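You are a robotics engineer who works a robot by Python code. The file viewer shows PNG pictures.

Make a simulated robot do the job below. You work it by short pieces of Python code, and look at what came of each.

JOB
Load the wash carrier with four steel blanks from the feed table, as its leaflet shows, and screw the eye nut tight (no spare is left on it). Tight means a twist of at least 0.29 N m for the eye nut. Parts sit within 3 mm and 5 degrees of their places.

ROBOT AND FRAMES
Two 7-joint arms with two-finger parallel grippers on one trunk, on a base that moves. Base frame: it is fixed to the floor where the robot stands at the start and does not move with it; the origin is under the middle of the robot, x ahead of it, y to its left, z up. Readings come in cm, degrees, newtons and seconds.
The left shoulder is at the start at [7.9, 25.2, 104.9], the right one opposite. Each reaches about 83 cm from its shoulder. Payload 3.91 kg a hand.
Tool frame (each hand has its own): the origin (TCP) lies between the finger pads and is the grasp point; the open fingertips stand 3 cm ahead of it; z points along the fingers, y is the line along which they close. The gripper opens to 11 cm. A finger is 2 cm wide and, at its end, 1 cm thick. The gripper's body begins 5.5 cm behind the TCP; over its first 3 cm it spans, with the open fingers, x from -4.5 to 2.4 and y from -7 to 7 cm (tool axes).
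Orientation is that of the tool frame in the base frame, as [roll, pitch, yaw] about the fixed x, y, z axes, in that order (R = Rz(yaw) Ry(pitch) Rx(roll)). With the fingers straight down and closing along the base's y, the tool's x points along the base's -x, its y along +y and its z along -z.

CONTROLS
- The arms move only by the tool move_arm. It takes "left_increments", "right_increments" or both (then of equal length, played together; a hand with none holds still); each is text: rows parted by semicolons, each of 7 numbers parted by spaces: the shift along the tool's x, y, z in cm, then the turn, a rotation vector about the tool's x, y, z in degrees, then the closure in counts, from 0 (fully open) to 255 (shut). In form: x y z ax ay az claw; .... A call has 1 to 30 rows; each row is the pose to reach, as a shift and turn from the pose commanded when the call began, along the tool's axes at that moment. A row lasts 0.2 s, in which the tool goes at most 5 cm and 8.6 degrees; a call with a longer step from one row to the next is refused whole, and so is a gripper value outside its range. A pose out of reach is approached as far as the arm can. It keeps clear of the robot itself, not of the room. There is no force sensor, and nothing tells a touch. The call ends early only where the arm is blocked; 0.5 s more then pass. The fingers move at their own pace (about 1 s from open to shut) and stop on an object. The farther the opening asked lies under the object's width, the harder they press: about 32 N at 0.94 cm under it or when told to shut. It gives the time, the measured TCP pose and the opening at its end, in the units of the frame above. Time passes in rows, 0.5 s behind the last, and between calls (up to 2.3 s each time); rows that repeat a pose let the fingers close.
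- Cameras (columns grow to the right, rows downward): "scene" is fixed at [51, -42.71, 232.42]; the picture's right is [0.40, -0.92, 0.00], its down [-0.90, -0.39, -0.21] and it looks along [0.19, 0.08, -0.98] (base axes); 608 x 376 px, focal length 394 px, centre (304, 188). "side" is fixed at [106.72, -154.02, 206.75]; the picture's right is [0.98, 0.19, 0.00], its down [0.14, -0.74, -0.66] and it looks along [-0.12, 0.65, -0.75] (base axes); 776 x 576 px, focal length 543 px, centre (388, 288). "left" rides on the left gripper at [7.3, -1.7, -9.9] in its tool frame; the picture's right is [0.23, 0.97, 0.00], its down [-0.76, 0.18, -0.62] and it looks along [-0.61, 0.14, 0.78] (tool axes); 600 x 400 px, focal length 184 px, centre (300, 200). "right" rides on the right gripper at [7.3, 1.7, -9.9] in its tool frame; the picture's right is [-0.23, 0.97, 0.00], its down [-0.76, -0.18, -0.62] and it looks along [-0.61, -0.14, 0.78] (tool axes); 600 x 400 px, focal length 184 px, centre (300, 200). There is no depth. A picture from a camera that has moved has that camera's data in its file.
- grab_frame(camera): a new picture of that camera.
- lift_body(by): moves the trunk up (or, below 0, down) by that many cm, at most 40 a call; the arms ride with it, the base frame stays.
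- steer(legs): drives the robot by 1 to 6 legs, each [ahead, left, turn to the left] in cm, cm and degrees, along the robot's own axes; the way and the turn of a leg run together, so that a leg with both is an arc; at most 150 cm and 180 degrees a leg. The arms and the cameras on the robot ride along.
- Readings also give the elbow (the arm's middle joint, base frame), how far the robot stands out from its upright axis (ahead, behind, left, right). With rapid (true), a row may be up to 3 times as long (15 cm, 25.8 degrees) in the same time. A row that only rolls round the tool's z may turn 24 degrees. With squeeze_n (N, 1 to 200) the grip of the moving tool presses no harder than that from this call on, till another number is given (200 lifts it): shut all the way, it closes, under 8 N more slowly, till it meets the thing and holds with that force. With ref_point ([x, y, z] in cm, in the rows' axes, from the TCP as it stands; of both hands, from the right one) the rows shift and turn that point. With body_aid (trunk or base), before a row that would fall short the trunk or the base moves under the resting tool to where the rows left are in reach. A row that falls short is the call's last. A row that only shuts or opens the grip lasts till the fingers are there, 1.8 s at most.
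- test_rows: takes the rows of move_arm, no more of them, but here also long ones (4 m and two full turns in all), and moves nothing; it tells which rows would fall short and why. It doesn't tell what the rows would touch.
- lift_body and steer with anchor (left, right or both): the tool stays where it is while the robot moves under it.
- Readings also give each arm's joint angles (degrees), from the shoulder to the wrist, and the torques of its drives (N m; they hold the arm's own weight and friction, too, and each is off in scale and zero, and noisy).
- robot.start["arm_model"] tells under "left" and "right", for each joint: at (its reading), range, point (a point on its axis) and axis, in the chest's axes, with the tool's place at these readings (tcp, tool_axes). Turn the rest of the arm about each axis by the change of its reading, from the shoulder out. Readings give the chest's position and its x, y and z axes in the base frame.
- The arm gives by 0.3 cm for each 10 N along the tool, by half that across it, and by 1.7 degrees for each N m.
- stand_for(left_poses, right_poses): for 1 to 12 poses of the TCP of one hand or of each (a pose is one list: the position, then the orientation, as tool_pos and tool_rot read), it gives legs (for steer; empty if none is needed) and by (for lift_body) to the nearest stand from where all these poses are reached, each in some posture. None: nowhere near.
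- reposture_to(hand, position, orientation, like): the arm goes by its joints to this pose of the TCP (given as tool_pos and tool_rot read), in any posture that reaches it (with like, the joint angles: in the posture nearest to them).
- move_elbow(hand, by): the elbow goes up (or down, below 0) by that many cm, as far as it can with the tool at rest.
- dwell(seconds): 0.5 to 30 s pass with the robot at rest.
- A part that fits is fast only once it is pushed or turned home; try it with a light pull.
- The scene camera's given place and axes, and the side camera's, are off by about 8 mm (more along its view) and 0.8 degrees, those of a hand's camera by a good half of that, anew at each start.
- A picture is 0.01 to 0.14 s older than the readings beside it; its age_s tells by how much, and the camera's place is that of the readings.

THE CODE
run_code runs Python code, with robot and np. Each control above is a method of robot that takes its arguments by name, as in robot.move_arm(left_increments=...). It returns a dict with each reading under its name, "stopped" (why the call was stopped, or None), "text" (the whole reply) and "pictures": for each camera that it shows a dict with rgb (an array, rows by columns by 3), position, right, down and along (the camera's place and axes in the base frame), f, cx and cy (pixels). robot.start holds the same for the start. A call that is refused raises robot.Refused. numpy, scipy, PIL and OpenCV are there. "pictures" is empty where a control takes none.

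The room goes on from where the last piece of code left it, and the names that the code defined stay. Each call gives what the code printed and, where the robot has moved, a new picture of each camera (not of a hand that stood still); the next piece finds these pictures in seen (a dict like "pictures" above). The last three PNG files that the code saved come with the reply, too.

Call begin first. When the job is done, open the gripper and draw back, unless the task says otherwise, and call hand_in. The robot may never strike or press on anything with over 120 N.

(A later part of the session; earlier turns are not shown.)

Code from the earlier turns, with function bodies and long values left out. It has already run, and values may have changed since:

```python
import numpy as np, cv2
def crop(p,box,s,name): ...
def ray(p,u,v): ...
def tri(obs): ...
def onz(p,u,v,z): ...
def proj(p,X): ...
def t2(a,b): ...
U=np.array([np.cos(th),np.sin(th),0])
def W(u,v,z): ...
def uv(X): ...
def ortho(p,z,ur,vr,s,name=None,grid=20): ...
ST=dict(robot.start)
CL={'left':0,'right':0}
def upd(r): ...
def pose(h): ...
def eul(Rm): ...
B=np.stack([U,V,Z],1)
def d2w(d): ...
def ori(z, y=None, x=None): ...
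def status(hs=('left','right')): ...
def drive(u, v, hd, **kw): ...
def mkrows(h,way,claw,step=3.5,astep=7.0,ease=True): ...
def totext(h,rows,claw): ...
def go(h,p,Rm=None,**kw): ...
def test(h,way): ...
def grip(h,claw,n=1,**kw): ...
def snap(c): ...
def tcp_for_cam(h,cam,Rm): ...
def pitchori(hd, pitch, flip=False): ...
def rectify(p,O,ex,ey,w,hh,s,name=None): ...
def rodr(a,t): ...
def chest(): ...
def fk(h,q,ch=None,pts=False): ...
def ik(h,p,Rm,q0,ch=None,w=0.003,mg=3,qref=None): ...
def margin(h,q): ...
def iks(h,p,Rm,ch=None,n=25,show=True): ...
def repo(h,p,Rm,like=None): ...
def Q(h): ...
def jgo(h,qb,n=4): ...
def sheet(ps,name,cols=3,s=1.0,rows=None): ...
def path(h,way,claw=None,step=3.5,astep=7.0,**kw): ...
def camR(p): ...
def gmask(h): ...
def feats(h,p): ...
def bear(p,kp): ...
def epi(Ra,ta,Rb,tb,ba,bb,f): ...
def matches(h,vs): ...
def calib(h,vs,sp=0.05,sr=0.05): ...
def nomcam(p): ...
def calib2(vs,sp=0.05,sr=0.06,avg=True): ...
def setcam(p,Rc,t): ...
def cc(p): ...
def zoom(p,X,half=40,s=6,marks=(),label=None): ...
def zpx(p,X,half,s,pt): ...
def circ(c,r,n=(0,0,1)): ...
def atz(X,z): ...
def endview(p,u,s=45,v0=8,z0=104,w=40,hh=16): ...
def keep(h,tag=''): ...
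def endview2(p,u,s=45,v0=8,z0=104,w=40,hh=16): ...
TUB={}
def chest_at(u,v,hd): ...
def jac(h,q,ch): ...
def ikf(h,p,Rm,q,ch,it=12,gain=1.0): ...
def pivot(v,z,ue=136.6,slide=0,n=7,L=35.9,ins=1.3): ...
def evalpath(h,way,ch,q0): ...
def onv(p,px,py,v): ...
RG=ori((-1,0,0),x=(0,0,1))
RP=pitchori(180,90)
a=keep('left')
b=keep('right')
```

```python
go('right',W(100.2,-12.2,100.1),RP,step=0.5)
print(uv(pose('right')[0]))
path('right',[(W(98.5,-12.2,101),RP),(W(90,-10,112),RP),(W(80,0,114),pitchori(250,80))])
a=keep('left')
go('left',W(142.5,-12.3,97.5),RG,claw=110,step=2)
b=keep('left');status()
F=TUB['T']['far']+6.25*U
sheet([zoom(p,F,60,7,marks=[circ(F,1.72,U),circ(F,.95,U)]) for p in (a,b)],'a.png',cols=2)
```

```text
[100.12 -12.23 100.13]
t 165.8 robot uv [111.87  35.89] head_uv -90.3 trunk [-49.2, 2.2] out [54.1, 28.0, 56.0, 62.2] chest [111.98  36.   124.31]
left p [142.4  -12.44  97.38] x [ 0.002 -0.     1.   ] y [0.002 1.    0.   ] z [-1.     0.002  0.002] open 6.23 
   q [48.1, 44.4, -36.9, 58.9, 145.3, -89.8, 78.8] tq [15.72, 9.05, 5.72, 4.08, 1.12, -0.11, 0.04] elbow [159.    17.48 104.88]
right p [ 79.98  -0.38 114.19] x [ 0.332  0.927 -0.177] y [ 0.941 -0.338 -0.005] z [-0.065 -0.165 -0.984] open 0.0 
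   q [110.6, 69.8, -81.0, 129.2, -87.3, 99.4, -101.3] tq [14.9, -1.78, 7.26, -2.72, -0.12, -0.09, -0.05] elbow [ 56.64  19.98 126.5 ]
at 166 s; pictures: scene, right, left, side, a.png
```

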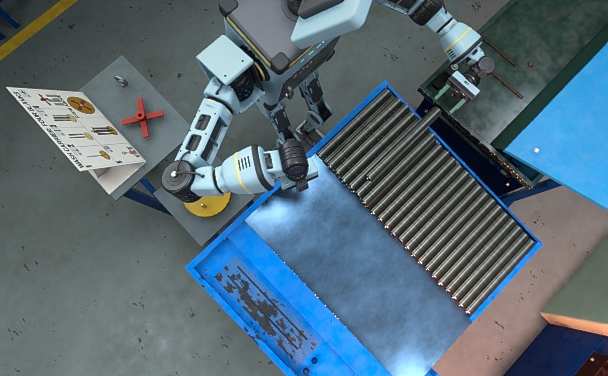

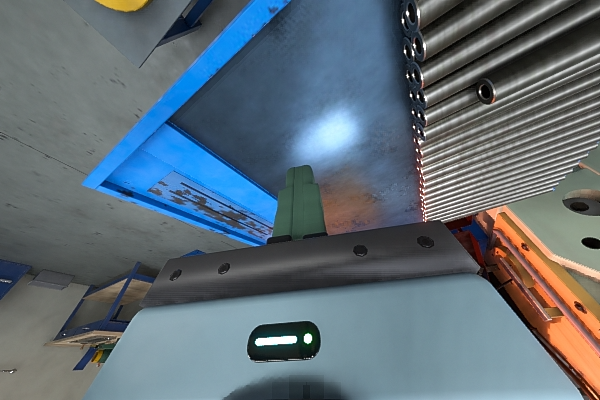

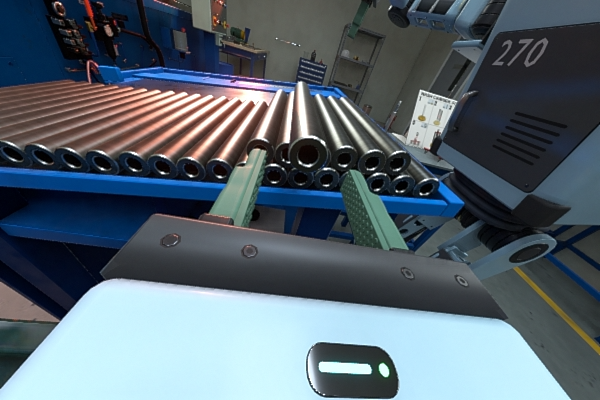

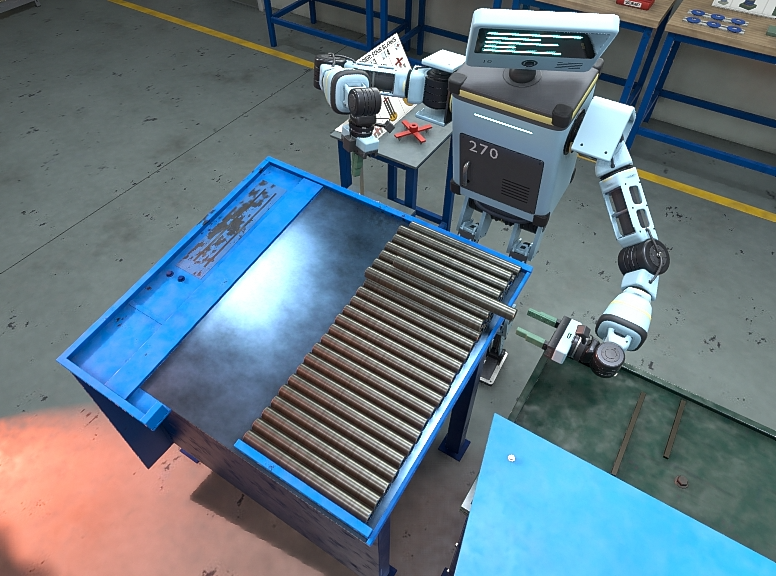

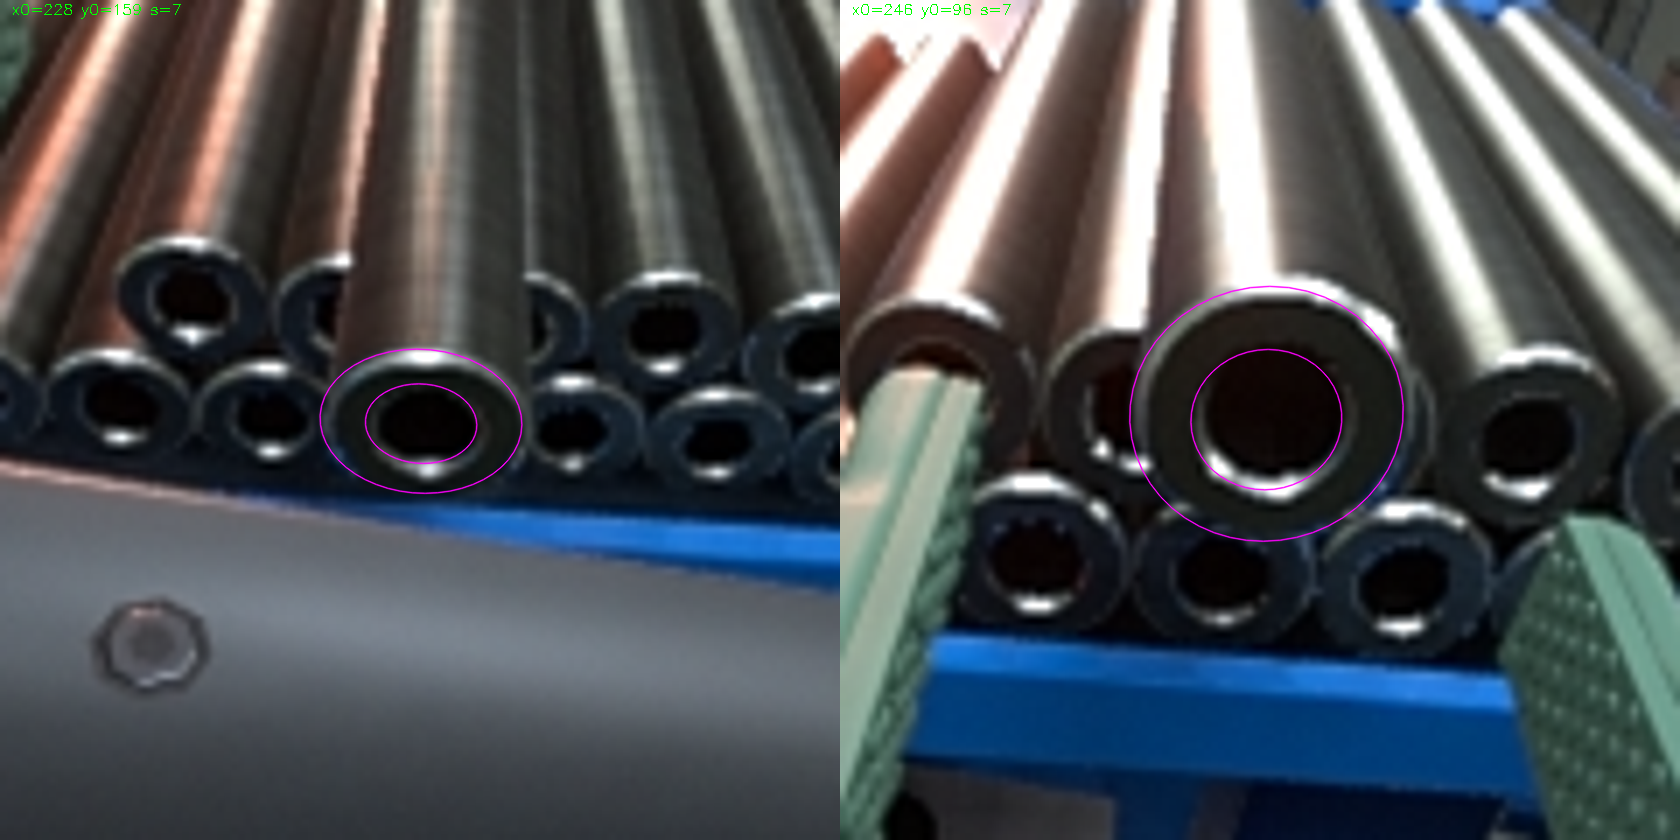

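```python
F=uv(TUB['T']['far']+6.25*U)+np.array([0,0.07,0.03]);print(F)
go('left',W(F[0]-1.5,F[1],F[2]),RG,step=1.5)
go('left',W(F[0]-1.5,F[1],F[2]),RG)
grip('left',255,n=4)
status(('left',));g0=keep('left')
def piv(F,deg,slide=18,L=35.9,ins=1.5):
    t=deg/90;a=np.radians(deg);d=np.array([np.cos(a),0,np.sin(a)]);nn=np.array([-np.sin(a),0,np.cos(a)])
    # the low end rides in the groove on its rim
    E=np.array([F[0]-L+slide*t,F[1],F[2]-1.5]);c=E+1.5*nn+(L-ins)*d
    return (W(*c),ori(-d,x=nn))
path('left',[piv(F,d) for d in np.arange(1.5,15.1,1.5)])
status(('left',));g1=keep('left')
def tmarks(p,top=-1.5,L=35.9,off=(0,0),tilt=(0,0)):
    R_=p['tR'];c0=p['tp']+R_@np.array([off[0],off[1],top]);d=R_@np.array([np.radians(tilt[0]),np.radians(tilt[1]),1]);d/=np.linalg.norm(d)
    return [circ(c0,1.72,d),circ(c0,.95,d),circ(c0+L*d,1.72,d)]
sheet([zoom(p,np.array([310,130]),85,5,marks=tmarks(p)) for p in (g0,g1)],'a.png',cols=2)
```

```text
[136.92 -12.24  97.48]
t 169.2 robot uv [111.87  35.89] head_uv -90.3 trunk [-49.2, 2.2] out [53.9, 28.0, 54.0, 62.2] chest [111.97  36.01 124.31]
left p [135.64 -12.23  97.57] x [-0.    -0.002  1.   ] y [-0.005  1.     0.002] z [-1.    -0.005 -0.   ] open 3.54 
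   q [45.0, 42.1, -37.0, 70.0, 142.9, -78.7, 82.4] tq [16.2, 7.04, 6.0, 3.76, 1.04, -1.02, -0.03] elbow [158.05  18.02 103.4 ]
t 171.7 robot uv [111.87  35.89] head_uv -90.3 trunk [-49.2, 2.2] out [53.8, 28.0, 58.4, 62.2] chest [111.97  36.   124.28]
left p [136.76 -12.07 106.19] x [-0.262 -0.002  0.965] y [-0.004  1.     0.001] z [-0.965 -0.003 -0.262] open 0.01 
   q [55.0, 53.6, -40.7, 85.9, 135.6, -72.8, 100.7] tq [15.22, 7.73, 7.76, 3.08, 1.14, 0.18, -0.05] elbow [162.78  17.98 109.86]
at 172 s; pictures: scene, left, side, a.png
```

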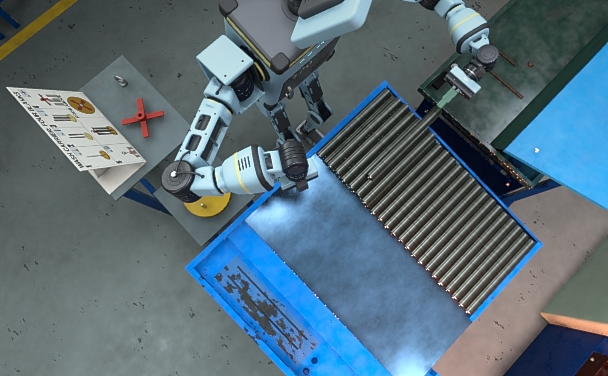

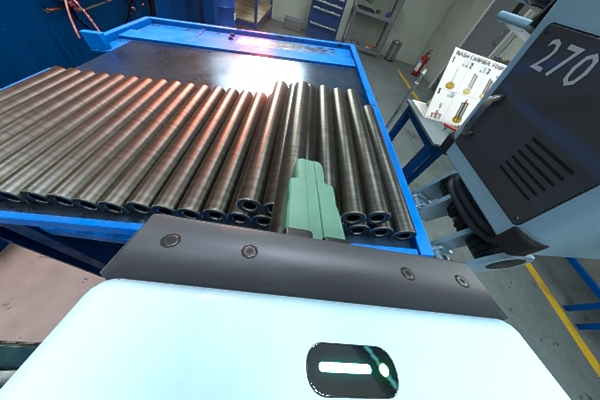

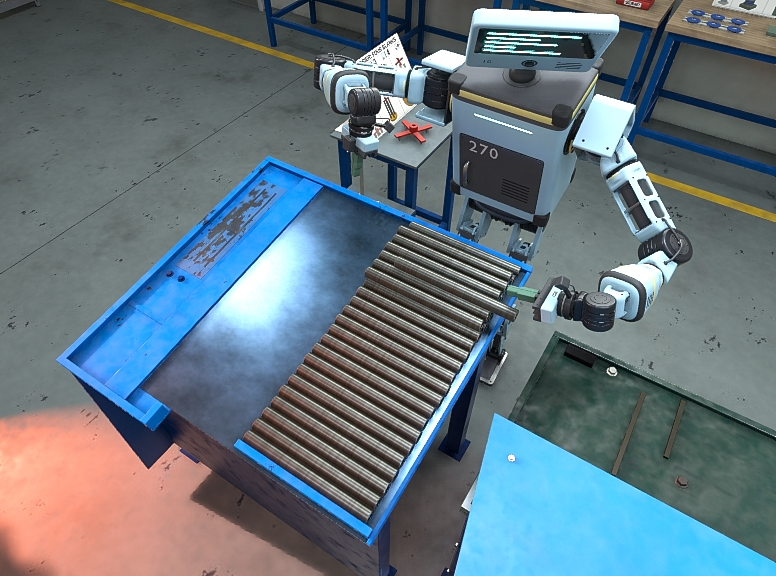

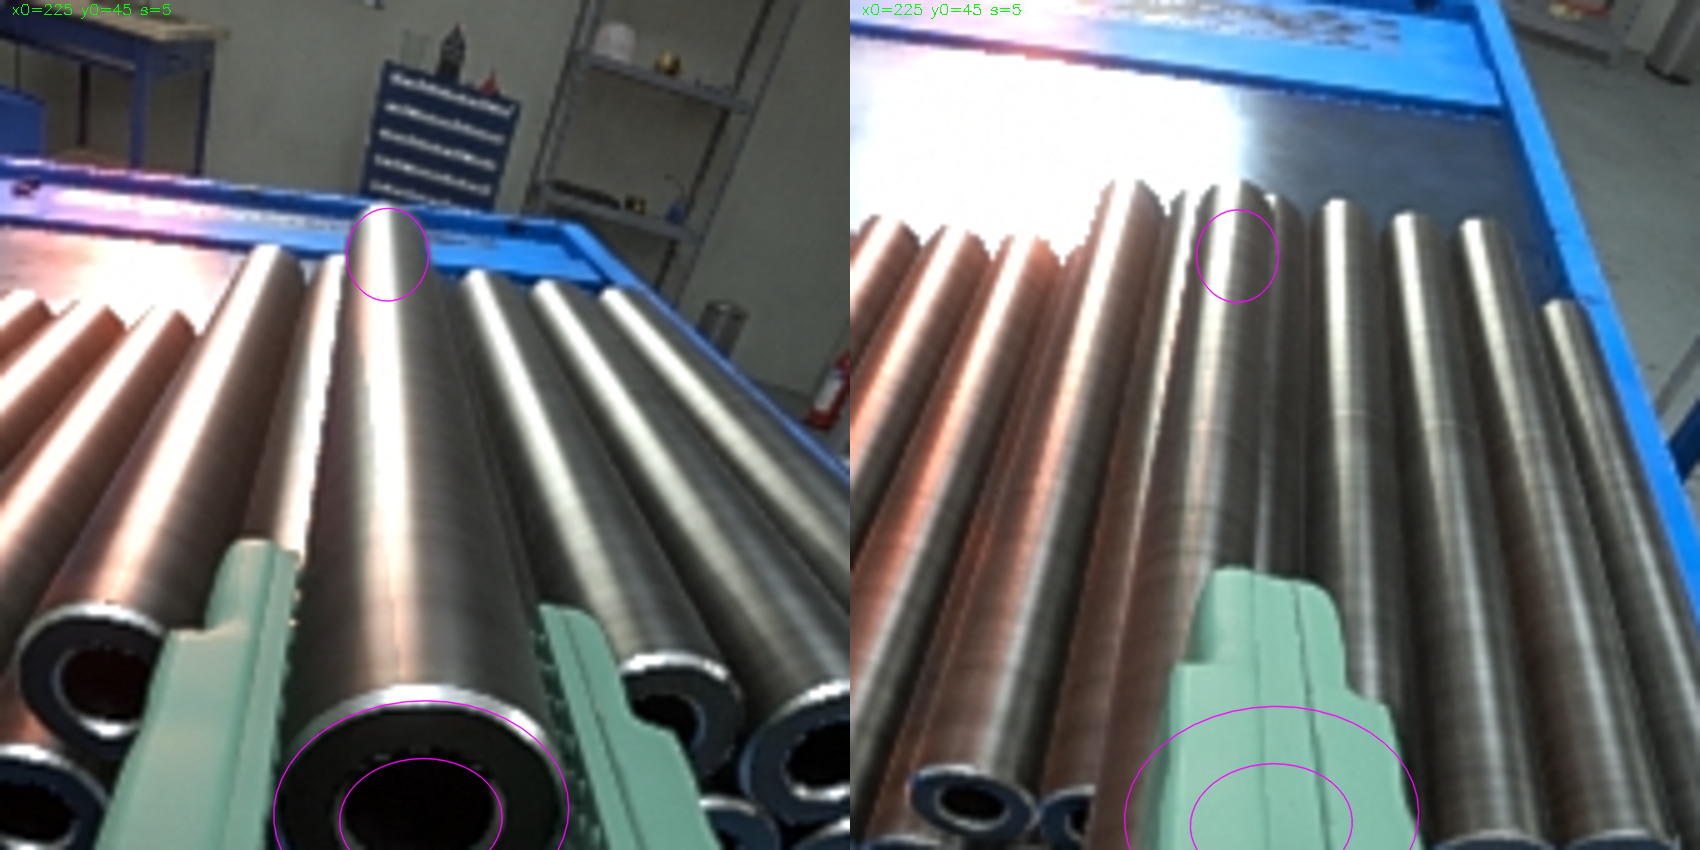

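```python
grip('left',110)
go('left',W(143,-12.24,104),RG,step=2);go('left',W(143,-12.24,97.5),RG,step=2)
a=keep('left');status(('left',))
F=TUB['T']['far']+6.5*U
sheet([zoom(a,F,60,7,marks=[circ(F,1.72,U),circ(F,.95,U)]),zoom(g0,np.array([310,190]),60,7,marks=tmarks(g0))],'a.png',cols=2)
```

```text
t 175.0 robot uv [111.87  35.89] head_uv -90.3 trunk [-49.2, 2.2] out [54.1, 28.0, 56.2, 62.3] chest [111.98  35.98 124.28]
left p [142.82 -12.35  97.56] x [-0. -0.  1.] y [0.002 1.    0.   ] z [-1.     0.002  0.   ] open 6.29 
   q [47.9, 44.4, -35.5, 58.6, 144.4, -90.7, 79.3] tq [16.75, 8.11, 5.8, 3.96, 0.93, -0.11, 0.0] elbow [159.22  17.58 104.96]
at 175 s; pictures: scene, left, side, a.png
```

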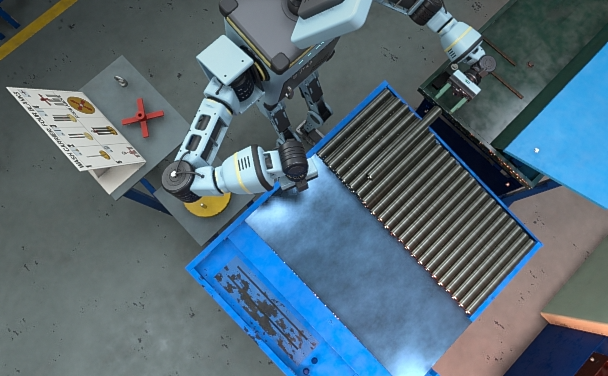

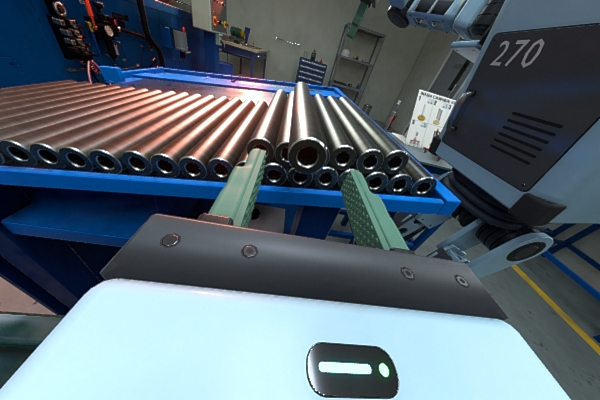

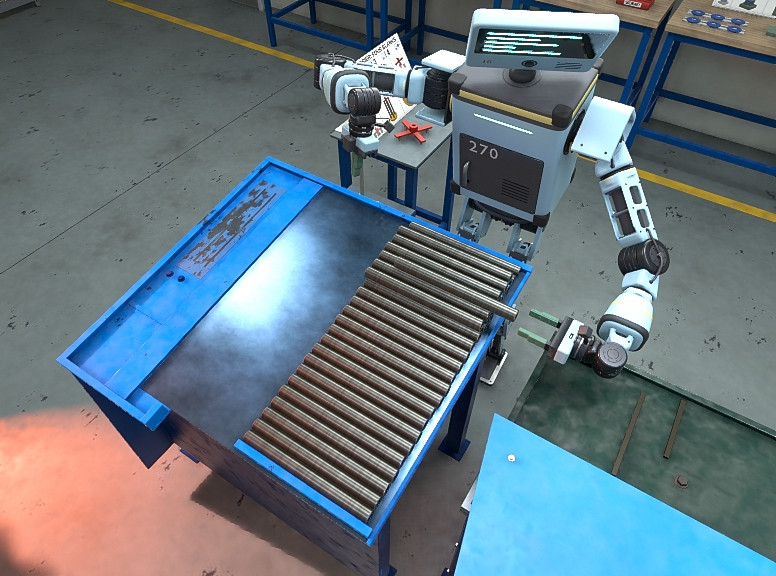

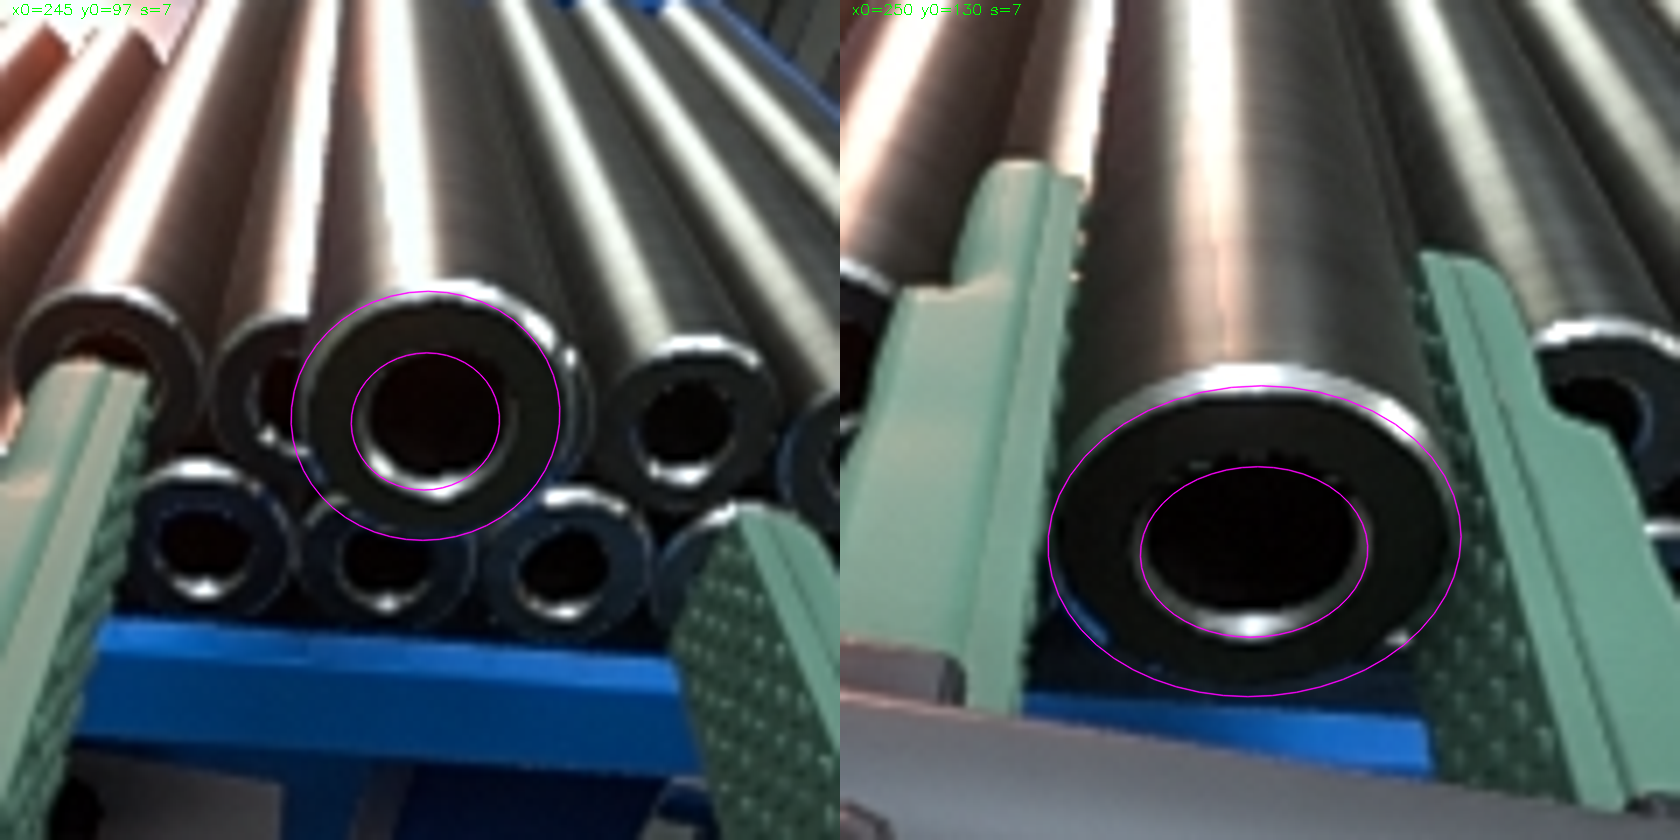

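```python
def rel(h,dw=(0,0,0),rw=(0,0,0),n=1,claw=None,**kw):
    # shift (uvz, cm) and turn (uvz rotation vector, deg) from the commanded pose
    if claw is not None: CL[h]=claw
    R0=pose(h)[1];d=R0.T@B@np.array(dw,float);rv=R0.T@B@np.array(rw,float)
    rows='; '.join(' '.join('%.3f'%x for x in [*(d*i/n),*(rv*i/n)])+' %d'%CL[h] for i in range(1,n+1))
    return upd(robot.move_arm(**{h+'_increments':rows},**kw))
def TQ(h): return np.array(ST[h+'_joint torques'])
def line(h): print(ST['clock'],uv(pose(h)[0]),(B.T@pose(h)[1][:,2]).round(3),'open',ST[h+'_opening'],TQ(h))
go('left',W(135.2,-12.28,97.3),RG,step=1.5);go('left',W(135.2,-12.28,97.3),RG);line('left')
grip('left',255,n=5);line('left');gs=[keep('left')]
for i in range(5):
    rel('left',(0,0,0.2),(0,0.33,0));line('left');gs.append(keep('left'))
sheet([zoom(p,np.array([310,190]),50,6,marks=tmarks(p,top=-1.9)) for p in gs],'a.png',cols=3)
```

```text
177.1 [135.15 -12.23  97.34] [-1.     0.003 -0.001] open 6.29 [16.63  6.86  6.54  4.39  1.04 -0.14  0.05]
178.7 [135.25 -12.23  97.44] [-1.    -0.005 -0.001] open 3.51 [16.35  6.99  6.8   4.92  1.18  0.13 -0.03]
179.1 [135.25 -12.23  97.44] [-1.    -0.005 -0.   ] open 3.51 [18.27  7.47  7.98  6.36  1.73 -0.15  0.04]
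179.7 [135.2  -12.11  97.37] [-1.    -0.004  0.01 ] open 3.51 [20.28  7.38  9.76  7.03  2.65 -0.09 -0.03]
180.3 [135.29 -12.27  97.83] [-1.    -0.     0.012] open 3.51 [19.65  6.63  9.05  7.49  2.59 -0.34  0.02]
181.0 [135.21 -12.35  98.09] [-1.    -0.     0.028] open 3.51 [ 1.901e+01  6.750e+00  8.910e+00  7.240e+00  2.590e+00  8.000e-02
 -1.000e-02]
181.6 [135.26 -12.2   98.17] [-1.    -0.005  0.026] open 3.52 [ 2.105e+01  7.070e+00  9.130e+00  6.100e+00  2.450e+00 -6.500e-01
 -2.000e-02]
at 182 s; pictures: scene, left, side, a.png
```

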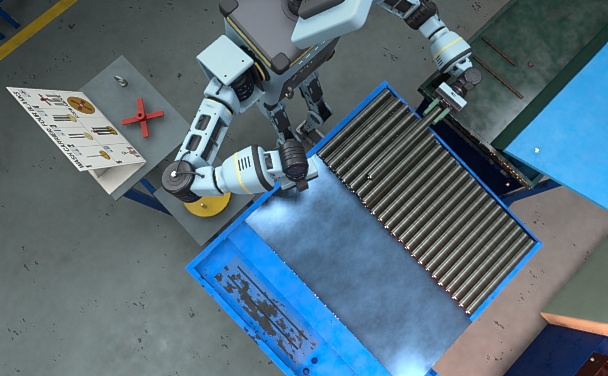

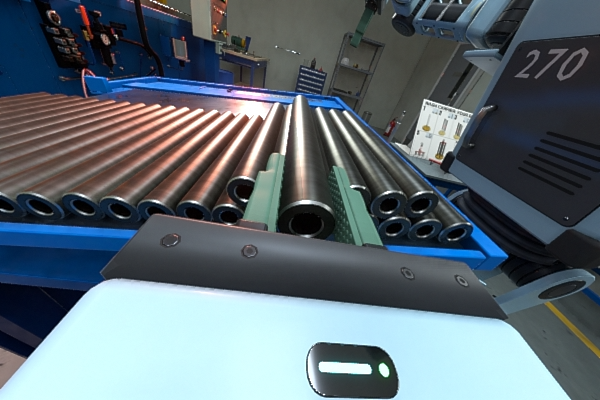

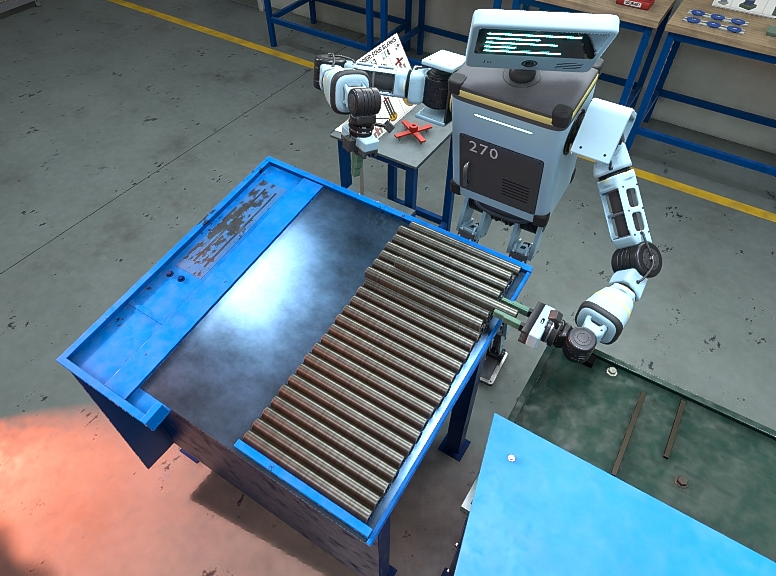

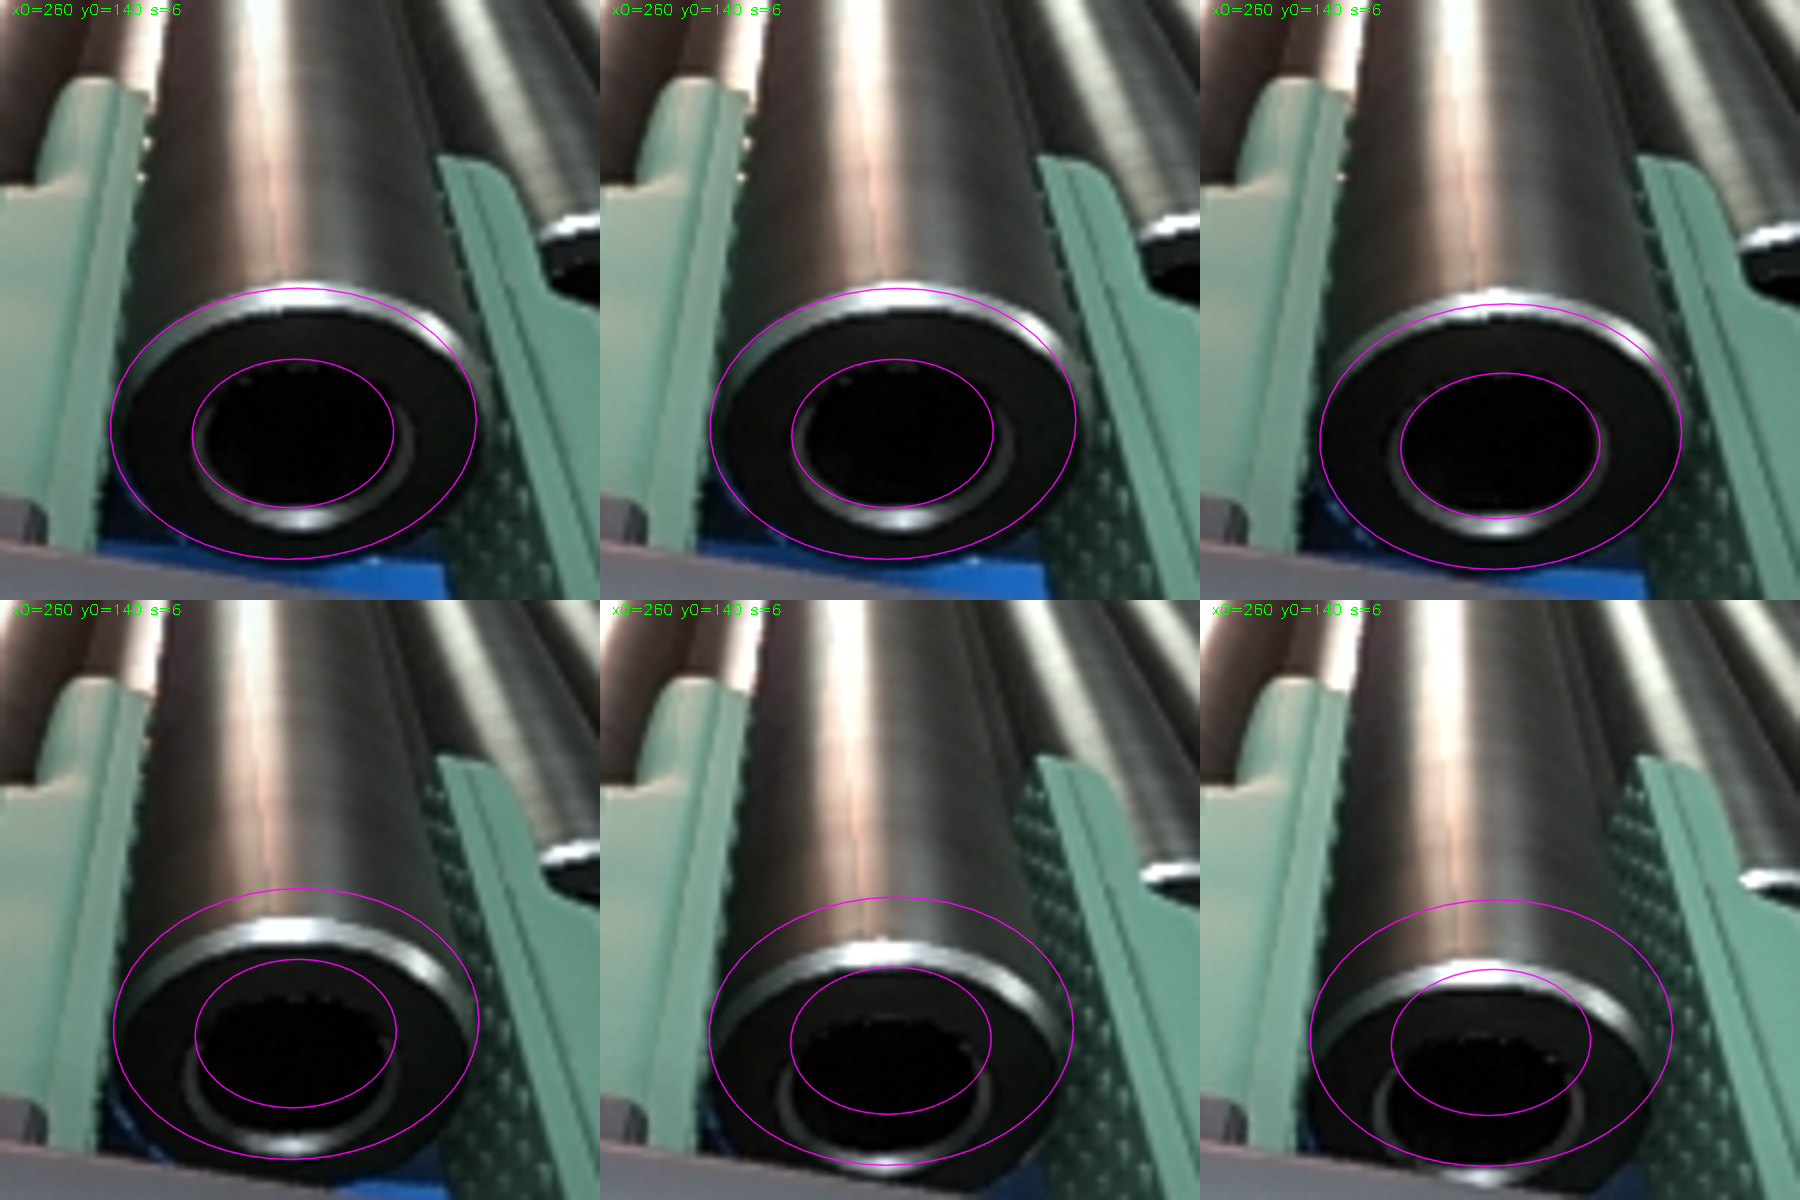

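```python
def force(h,t0,t1=None,js=range(7)):
    t1=TQ(h) if t1 is None else t1
    p,Rm,J,P_=jac(h,Q(h),chest());A=J[:3].T/100
    w=np.array([1/.6,1/.6,1/.5,1/.5,1/.12,1/.15,1/.05]);js=list(js)
    f=np.linalg.lstsq((A*w[:,None])[js],((t1-t0)*w)[js],rcond=None)[0]
    return (B.T@f).round(1)   # force that the hand puts on the thing, u v z
t0=np.array([16.63,6.86,6.54,4.39,1.04,-0.14,0.05])
print(force('left',t0));upd(robot.dwell(seconds=3));line('left');print(force('left',t0))
grip('left',110);line('left');print(force('left',t0))
go('left',W(143,-12.28,98),RG,step=2)
go('left',W(143,-12.28,108),RG)
RD=pitchori(360,90)
go('left',W(135.5,-12.28,108),RD)
status(('left',))
```

```text
[1.  1.3 8.3]
184.6 [135.27 -12.2   98.21] [-1.    -0.005  0.026] open 3.51 [1.878e+01 7.600e+00 8.140e+00 6.110e+00 1.890e+00 1.400e-01 1.000e-02]
[ 0.1 -1.5  4.5]
185.1 [135.15 -12.17  98.37] [-1.     0.003  0.026] open 6.22 [16.34  6.57  6.37  4.38  1.02 -0.23  0.03]
[-0.4  0.5 -0.1]
t 190.4 robot uv [111.87  35.89] head_uv -90.3 trunk [-49.2, 2.2] out [54.0, 28.0, 53.3, 62.3] chest [111.95  35.9  124.47]
left p [135.38 -12.29 108.04] x [-1.  0.  0.] y [ 0.     1.    -0.005] z [-0.    -0.005 -1.   ] open 6.22 
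   q [89.9, 42.5, -67.3, 98.8, 82.3, -105.1, 143.5] tq [18.61, 1.68, 8.23, 1.09, 0.22, 0.0, -0.05] elbow [157.58   7.8  119.27]
at 190 s; pictures: scene, left, side
```

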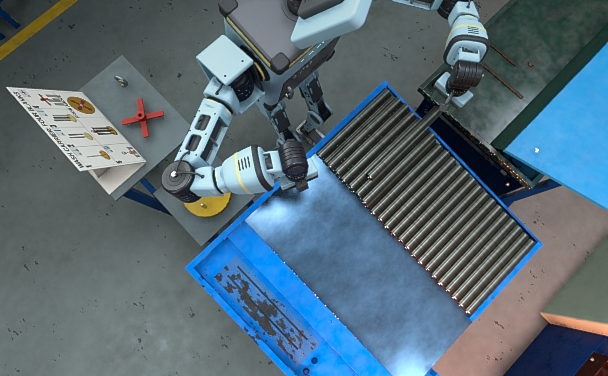

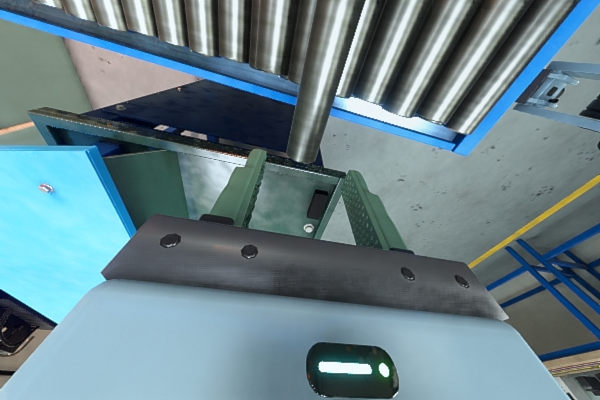

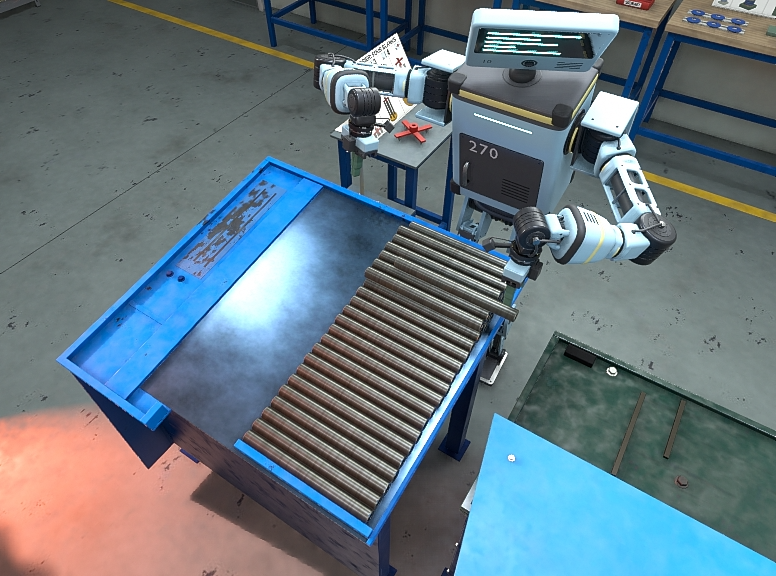

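```python
go('left',W(134.8,-12.28,97.5),RD,step=2);line('left');t0=TQ('left')
grip('left',255,n=5);line('left');gs=[keep('left')]
for i in range(5):
    rel('left',(0,0,0.3));line('left');print('   F',force('left',t0));gs.append(keep('left'))
sheet([zoom(p,np.array([310,170]),60,5) for p in gs],'a.png',cols=3)
```

```text
191.9 [134.69 -12.23  97.37] [-0.005 -0.    -1.   ] open 6.22 [18.66  2.04  8.48  2.06  0.15 -0.06  0.12]
193.5 [134.69 -12.19  97.38] [-0.003 -0.002 -1.   ] open 3.52 [19.41  1.95  8.4   2.47  0.05  0.12 -0.08]
194.2 [134.79 -12.16  97.51] [-0.005 -0.002 -1.   ] open 3.52 [22.9   2.16 10.74  2.32  0.17 -0.04 -0.31]
   F [ 0.2 -0.1  8.1]
194.8 [134.68 -12.14  97.78] [-0.005 -0.002 -1.   ] open 3.49 [23.09  2.4  10.52  2.44  0.05 -0.09 -0.06]
   F [ 0.7 -0.3  8. ]
195.4 [134.71 -12.27  98.1 ] [-0.005 -0.002 -1.   ] open 3.49 [23.45  2.14 11.11  2.03  0.04 -0.16 -0.12]
   F [ 0.9 -0.4  9.1]
196.1 [134.73 -12.2   98.21] [-0.005 -0.    -1.   ] open 3.49 [ 2.378e+01  2.110e+00  1.206e+01  2.900e+00  1.800e-01 -2.400e-01
 -2.000e-02]
   F [ 0.6  0.7 11.4]
196.6 [134.7  -12.18  98.66] [ 0.002  0.002 -1.   ] open 3.49 [ 2.352e+01  1.610e+00  1.192e+01  2.530e+00  2.100e-01 -1.000e-02
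  7.000e-02]
   F [-0.4 -0.1 10.3]
at 197 s; pictures: scene, left, side, a.png
```

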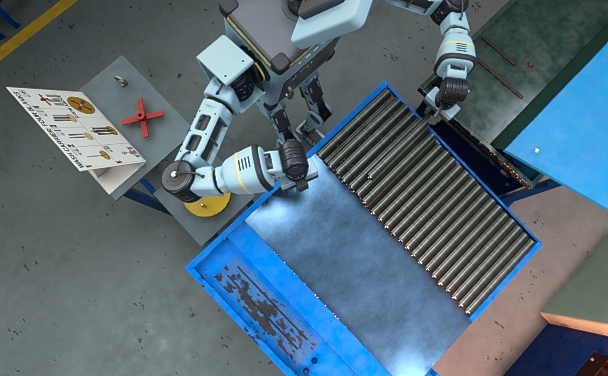

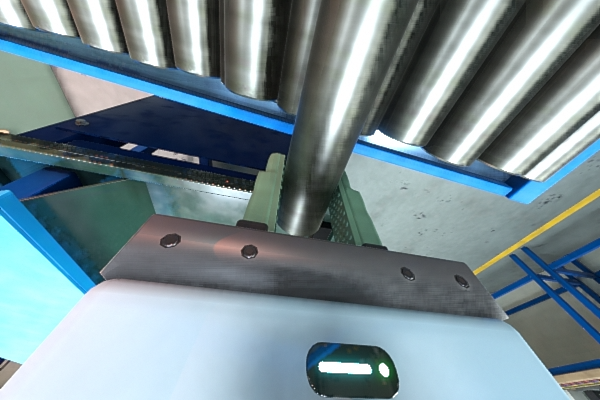

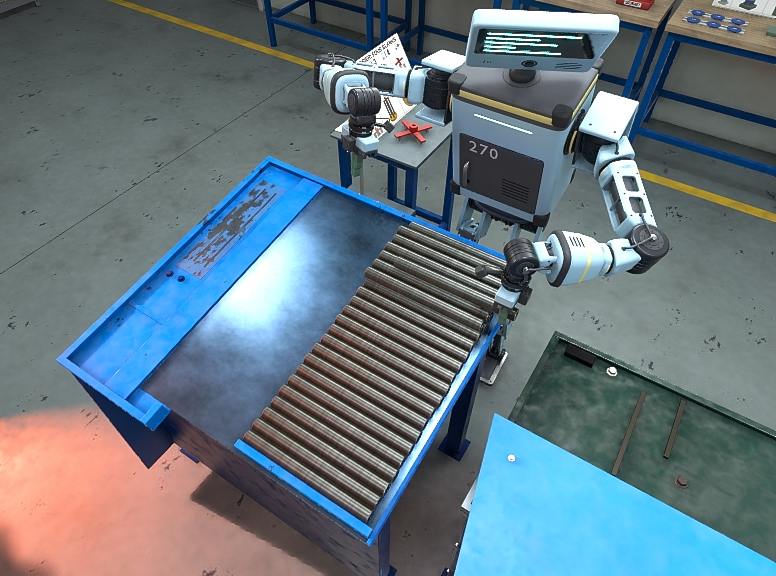

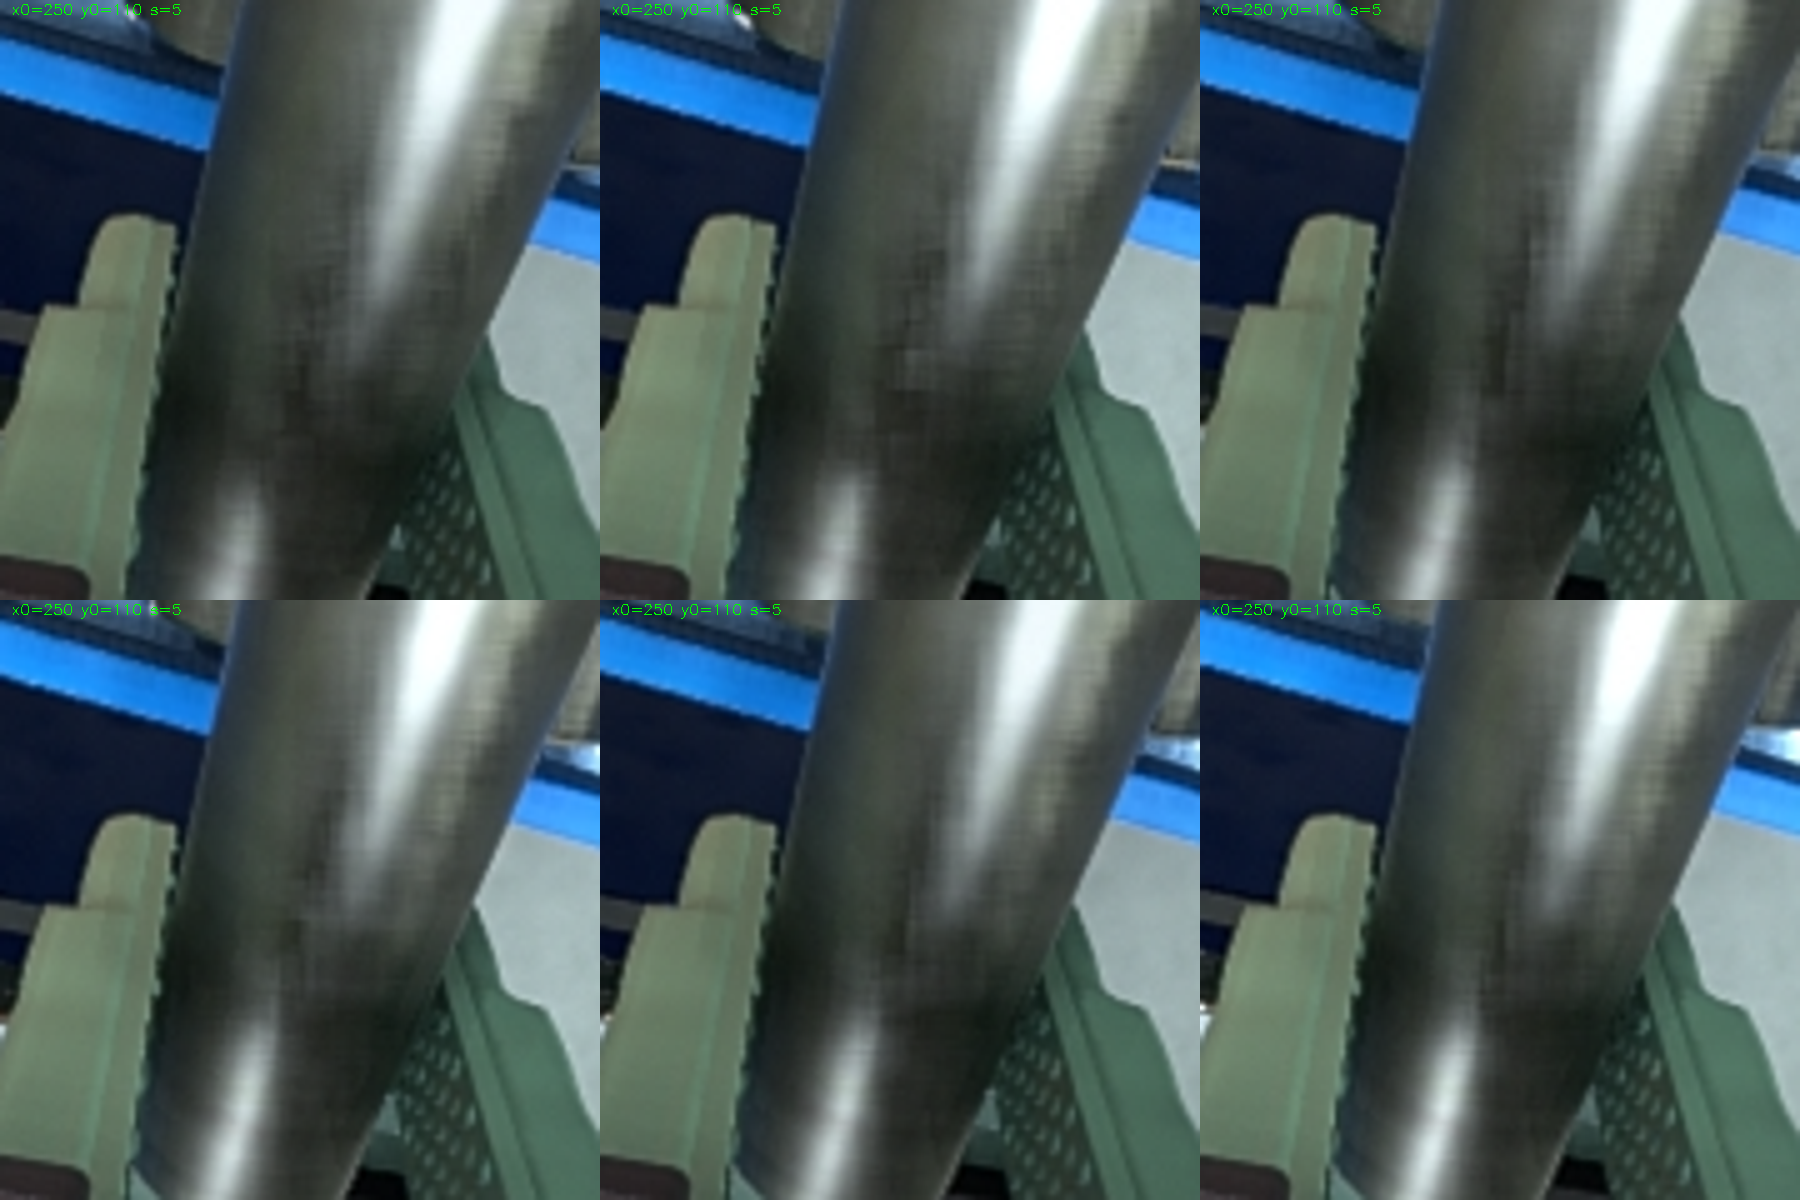

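```python
gs=[gs[-1]]
upd(robot.dwell(seconds=8));line('left');print('   F',force('left',t0));gs.append(keep('left'))
rel('left',(0,0,-0.9),n=2);line('left');print('   F',force('left',t0));gs.append(keep('left'))
for i in range(6):
    rel('left',(0,0,-0.3));line('left');f=force('left',t0);print('   F',f);gs.append(keep('left'))
    if f[2]<-32: break
sheet([zoom(p,np.array([310,170]),60,4) for p in gs],'a.png',cols=4)
```

```text
204.6 [134.86 -12.12  98.56] [ 0.002  0.002 -1.   ] open 3.49 [23.94  1.31 12.09  3.2   0.17  0.07 -0.03]
   F [-0.8 -0.3 11.1]
205.3 [134.82 -12.25  98.2 ] [-0.005 -0.002 -1.   ] open 3.49 [17.84  0.86  8.34  2.24  0.08  0.51  0.07]
   F [-2.3 -2.1 -2.4]
205.8 [134.68 -12.31  98.13] [-0.005 -0.004 -1.   ] open 3.49 [15.88  0.93  6.67  2.44  0.58  0.34 -0.27]
   F [-2.9  0.6 -5.7]
206.2 [134.72 -12.14  97.89] [-0.005 -0.005 -1.   ] open 3.49 [15.5   1.12  6.34  1.    0.02  0.32 -0.26]
   F [-1.3 -2.  -8. ]
206.8 [134.62 -12.16  97.59] [-0.005 -0.005 -1.   ] open 3.49 [ 1.513e+01  2.620e+00  5.970e+00  1.270e+00  1.000e-02  1.700e-01
 -1.800e-01]
   F [-0.2 -1.3 -8.4]
207.4 [134.69 -12.18  97.23] [-0.007 -0.007 -1.   ] open 3.49 [14.8   1.19  5.85  1.25 -0.08  0.14 -0.09]
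   F [-0.7 -1.7 -9.2]
207.9 [134.77 -12.18  96.97] [-0.007 -0.007 -1.   ] open 3.49 [14.98  1.79  5.92  1.03  0.05  0.12 -0.26]
   F [-0.5 -1.1 -8.7]
208.5 [134.8  -12.15  96.57] [-0.007 -0.005 -1.   ] open 3.49 [15.61  1.63  5.53  1.23  0.04  0.12 -0.38]
   F [-0.6 -1.1 -8.3]
at 209 s; pictures: scene, left, side, a.png
```

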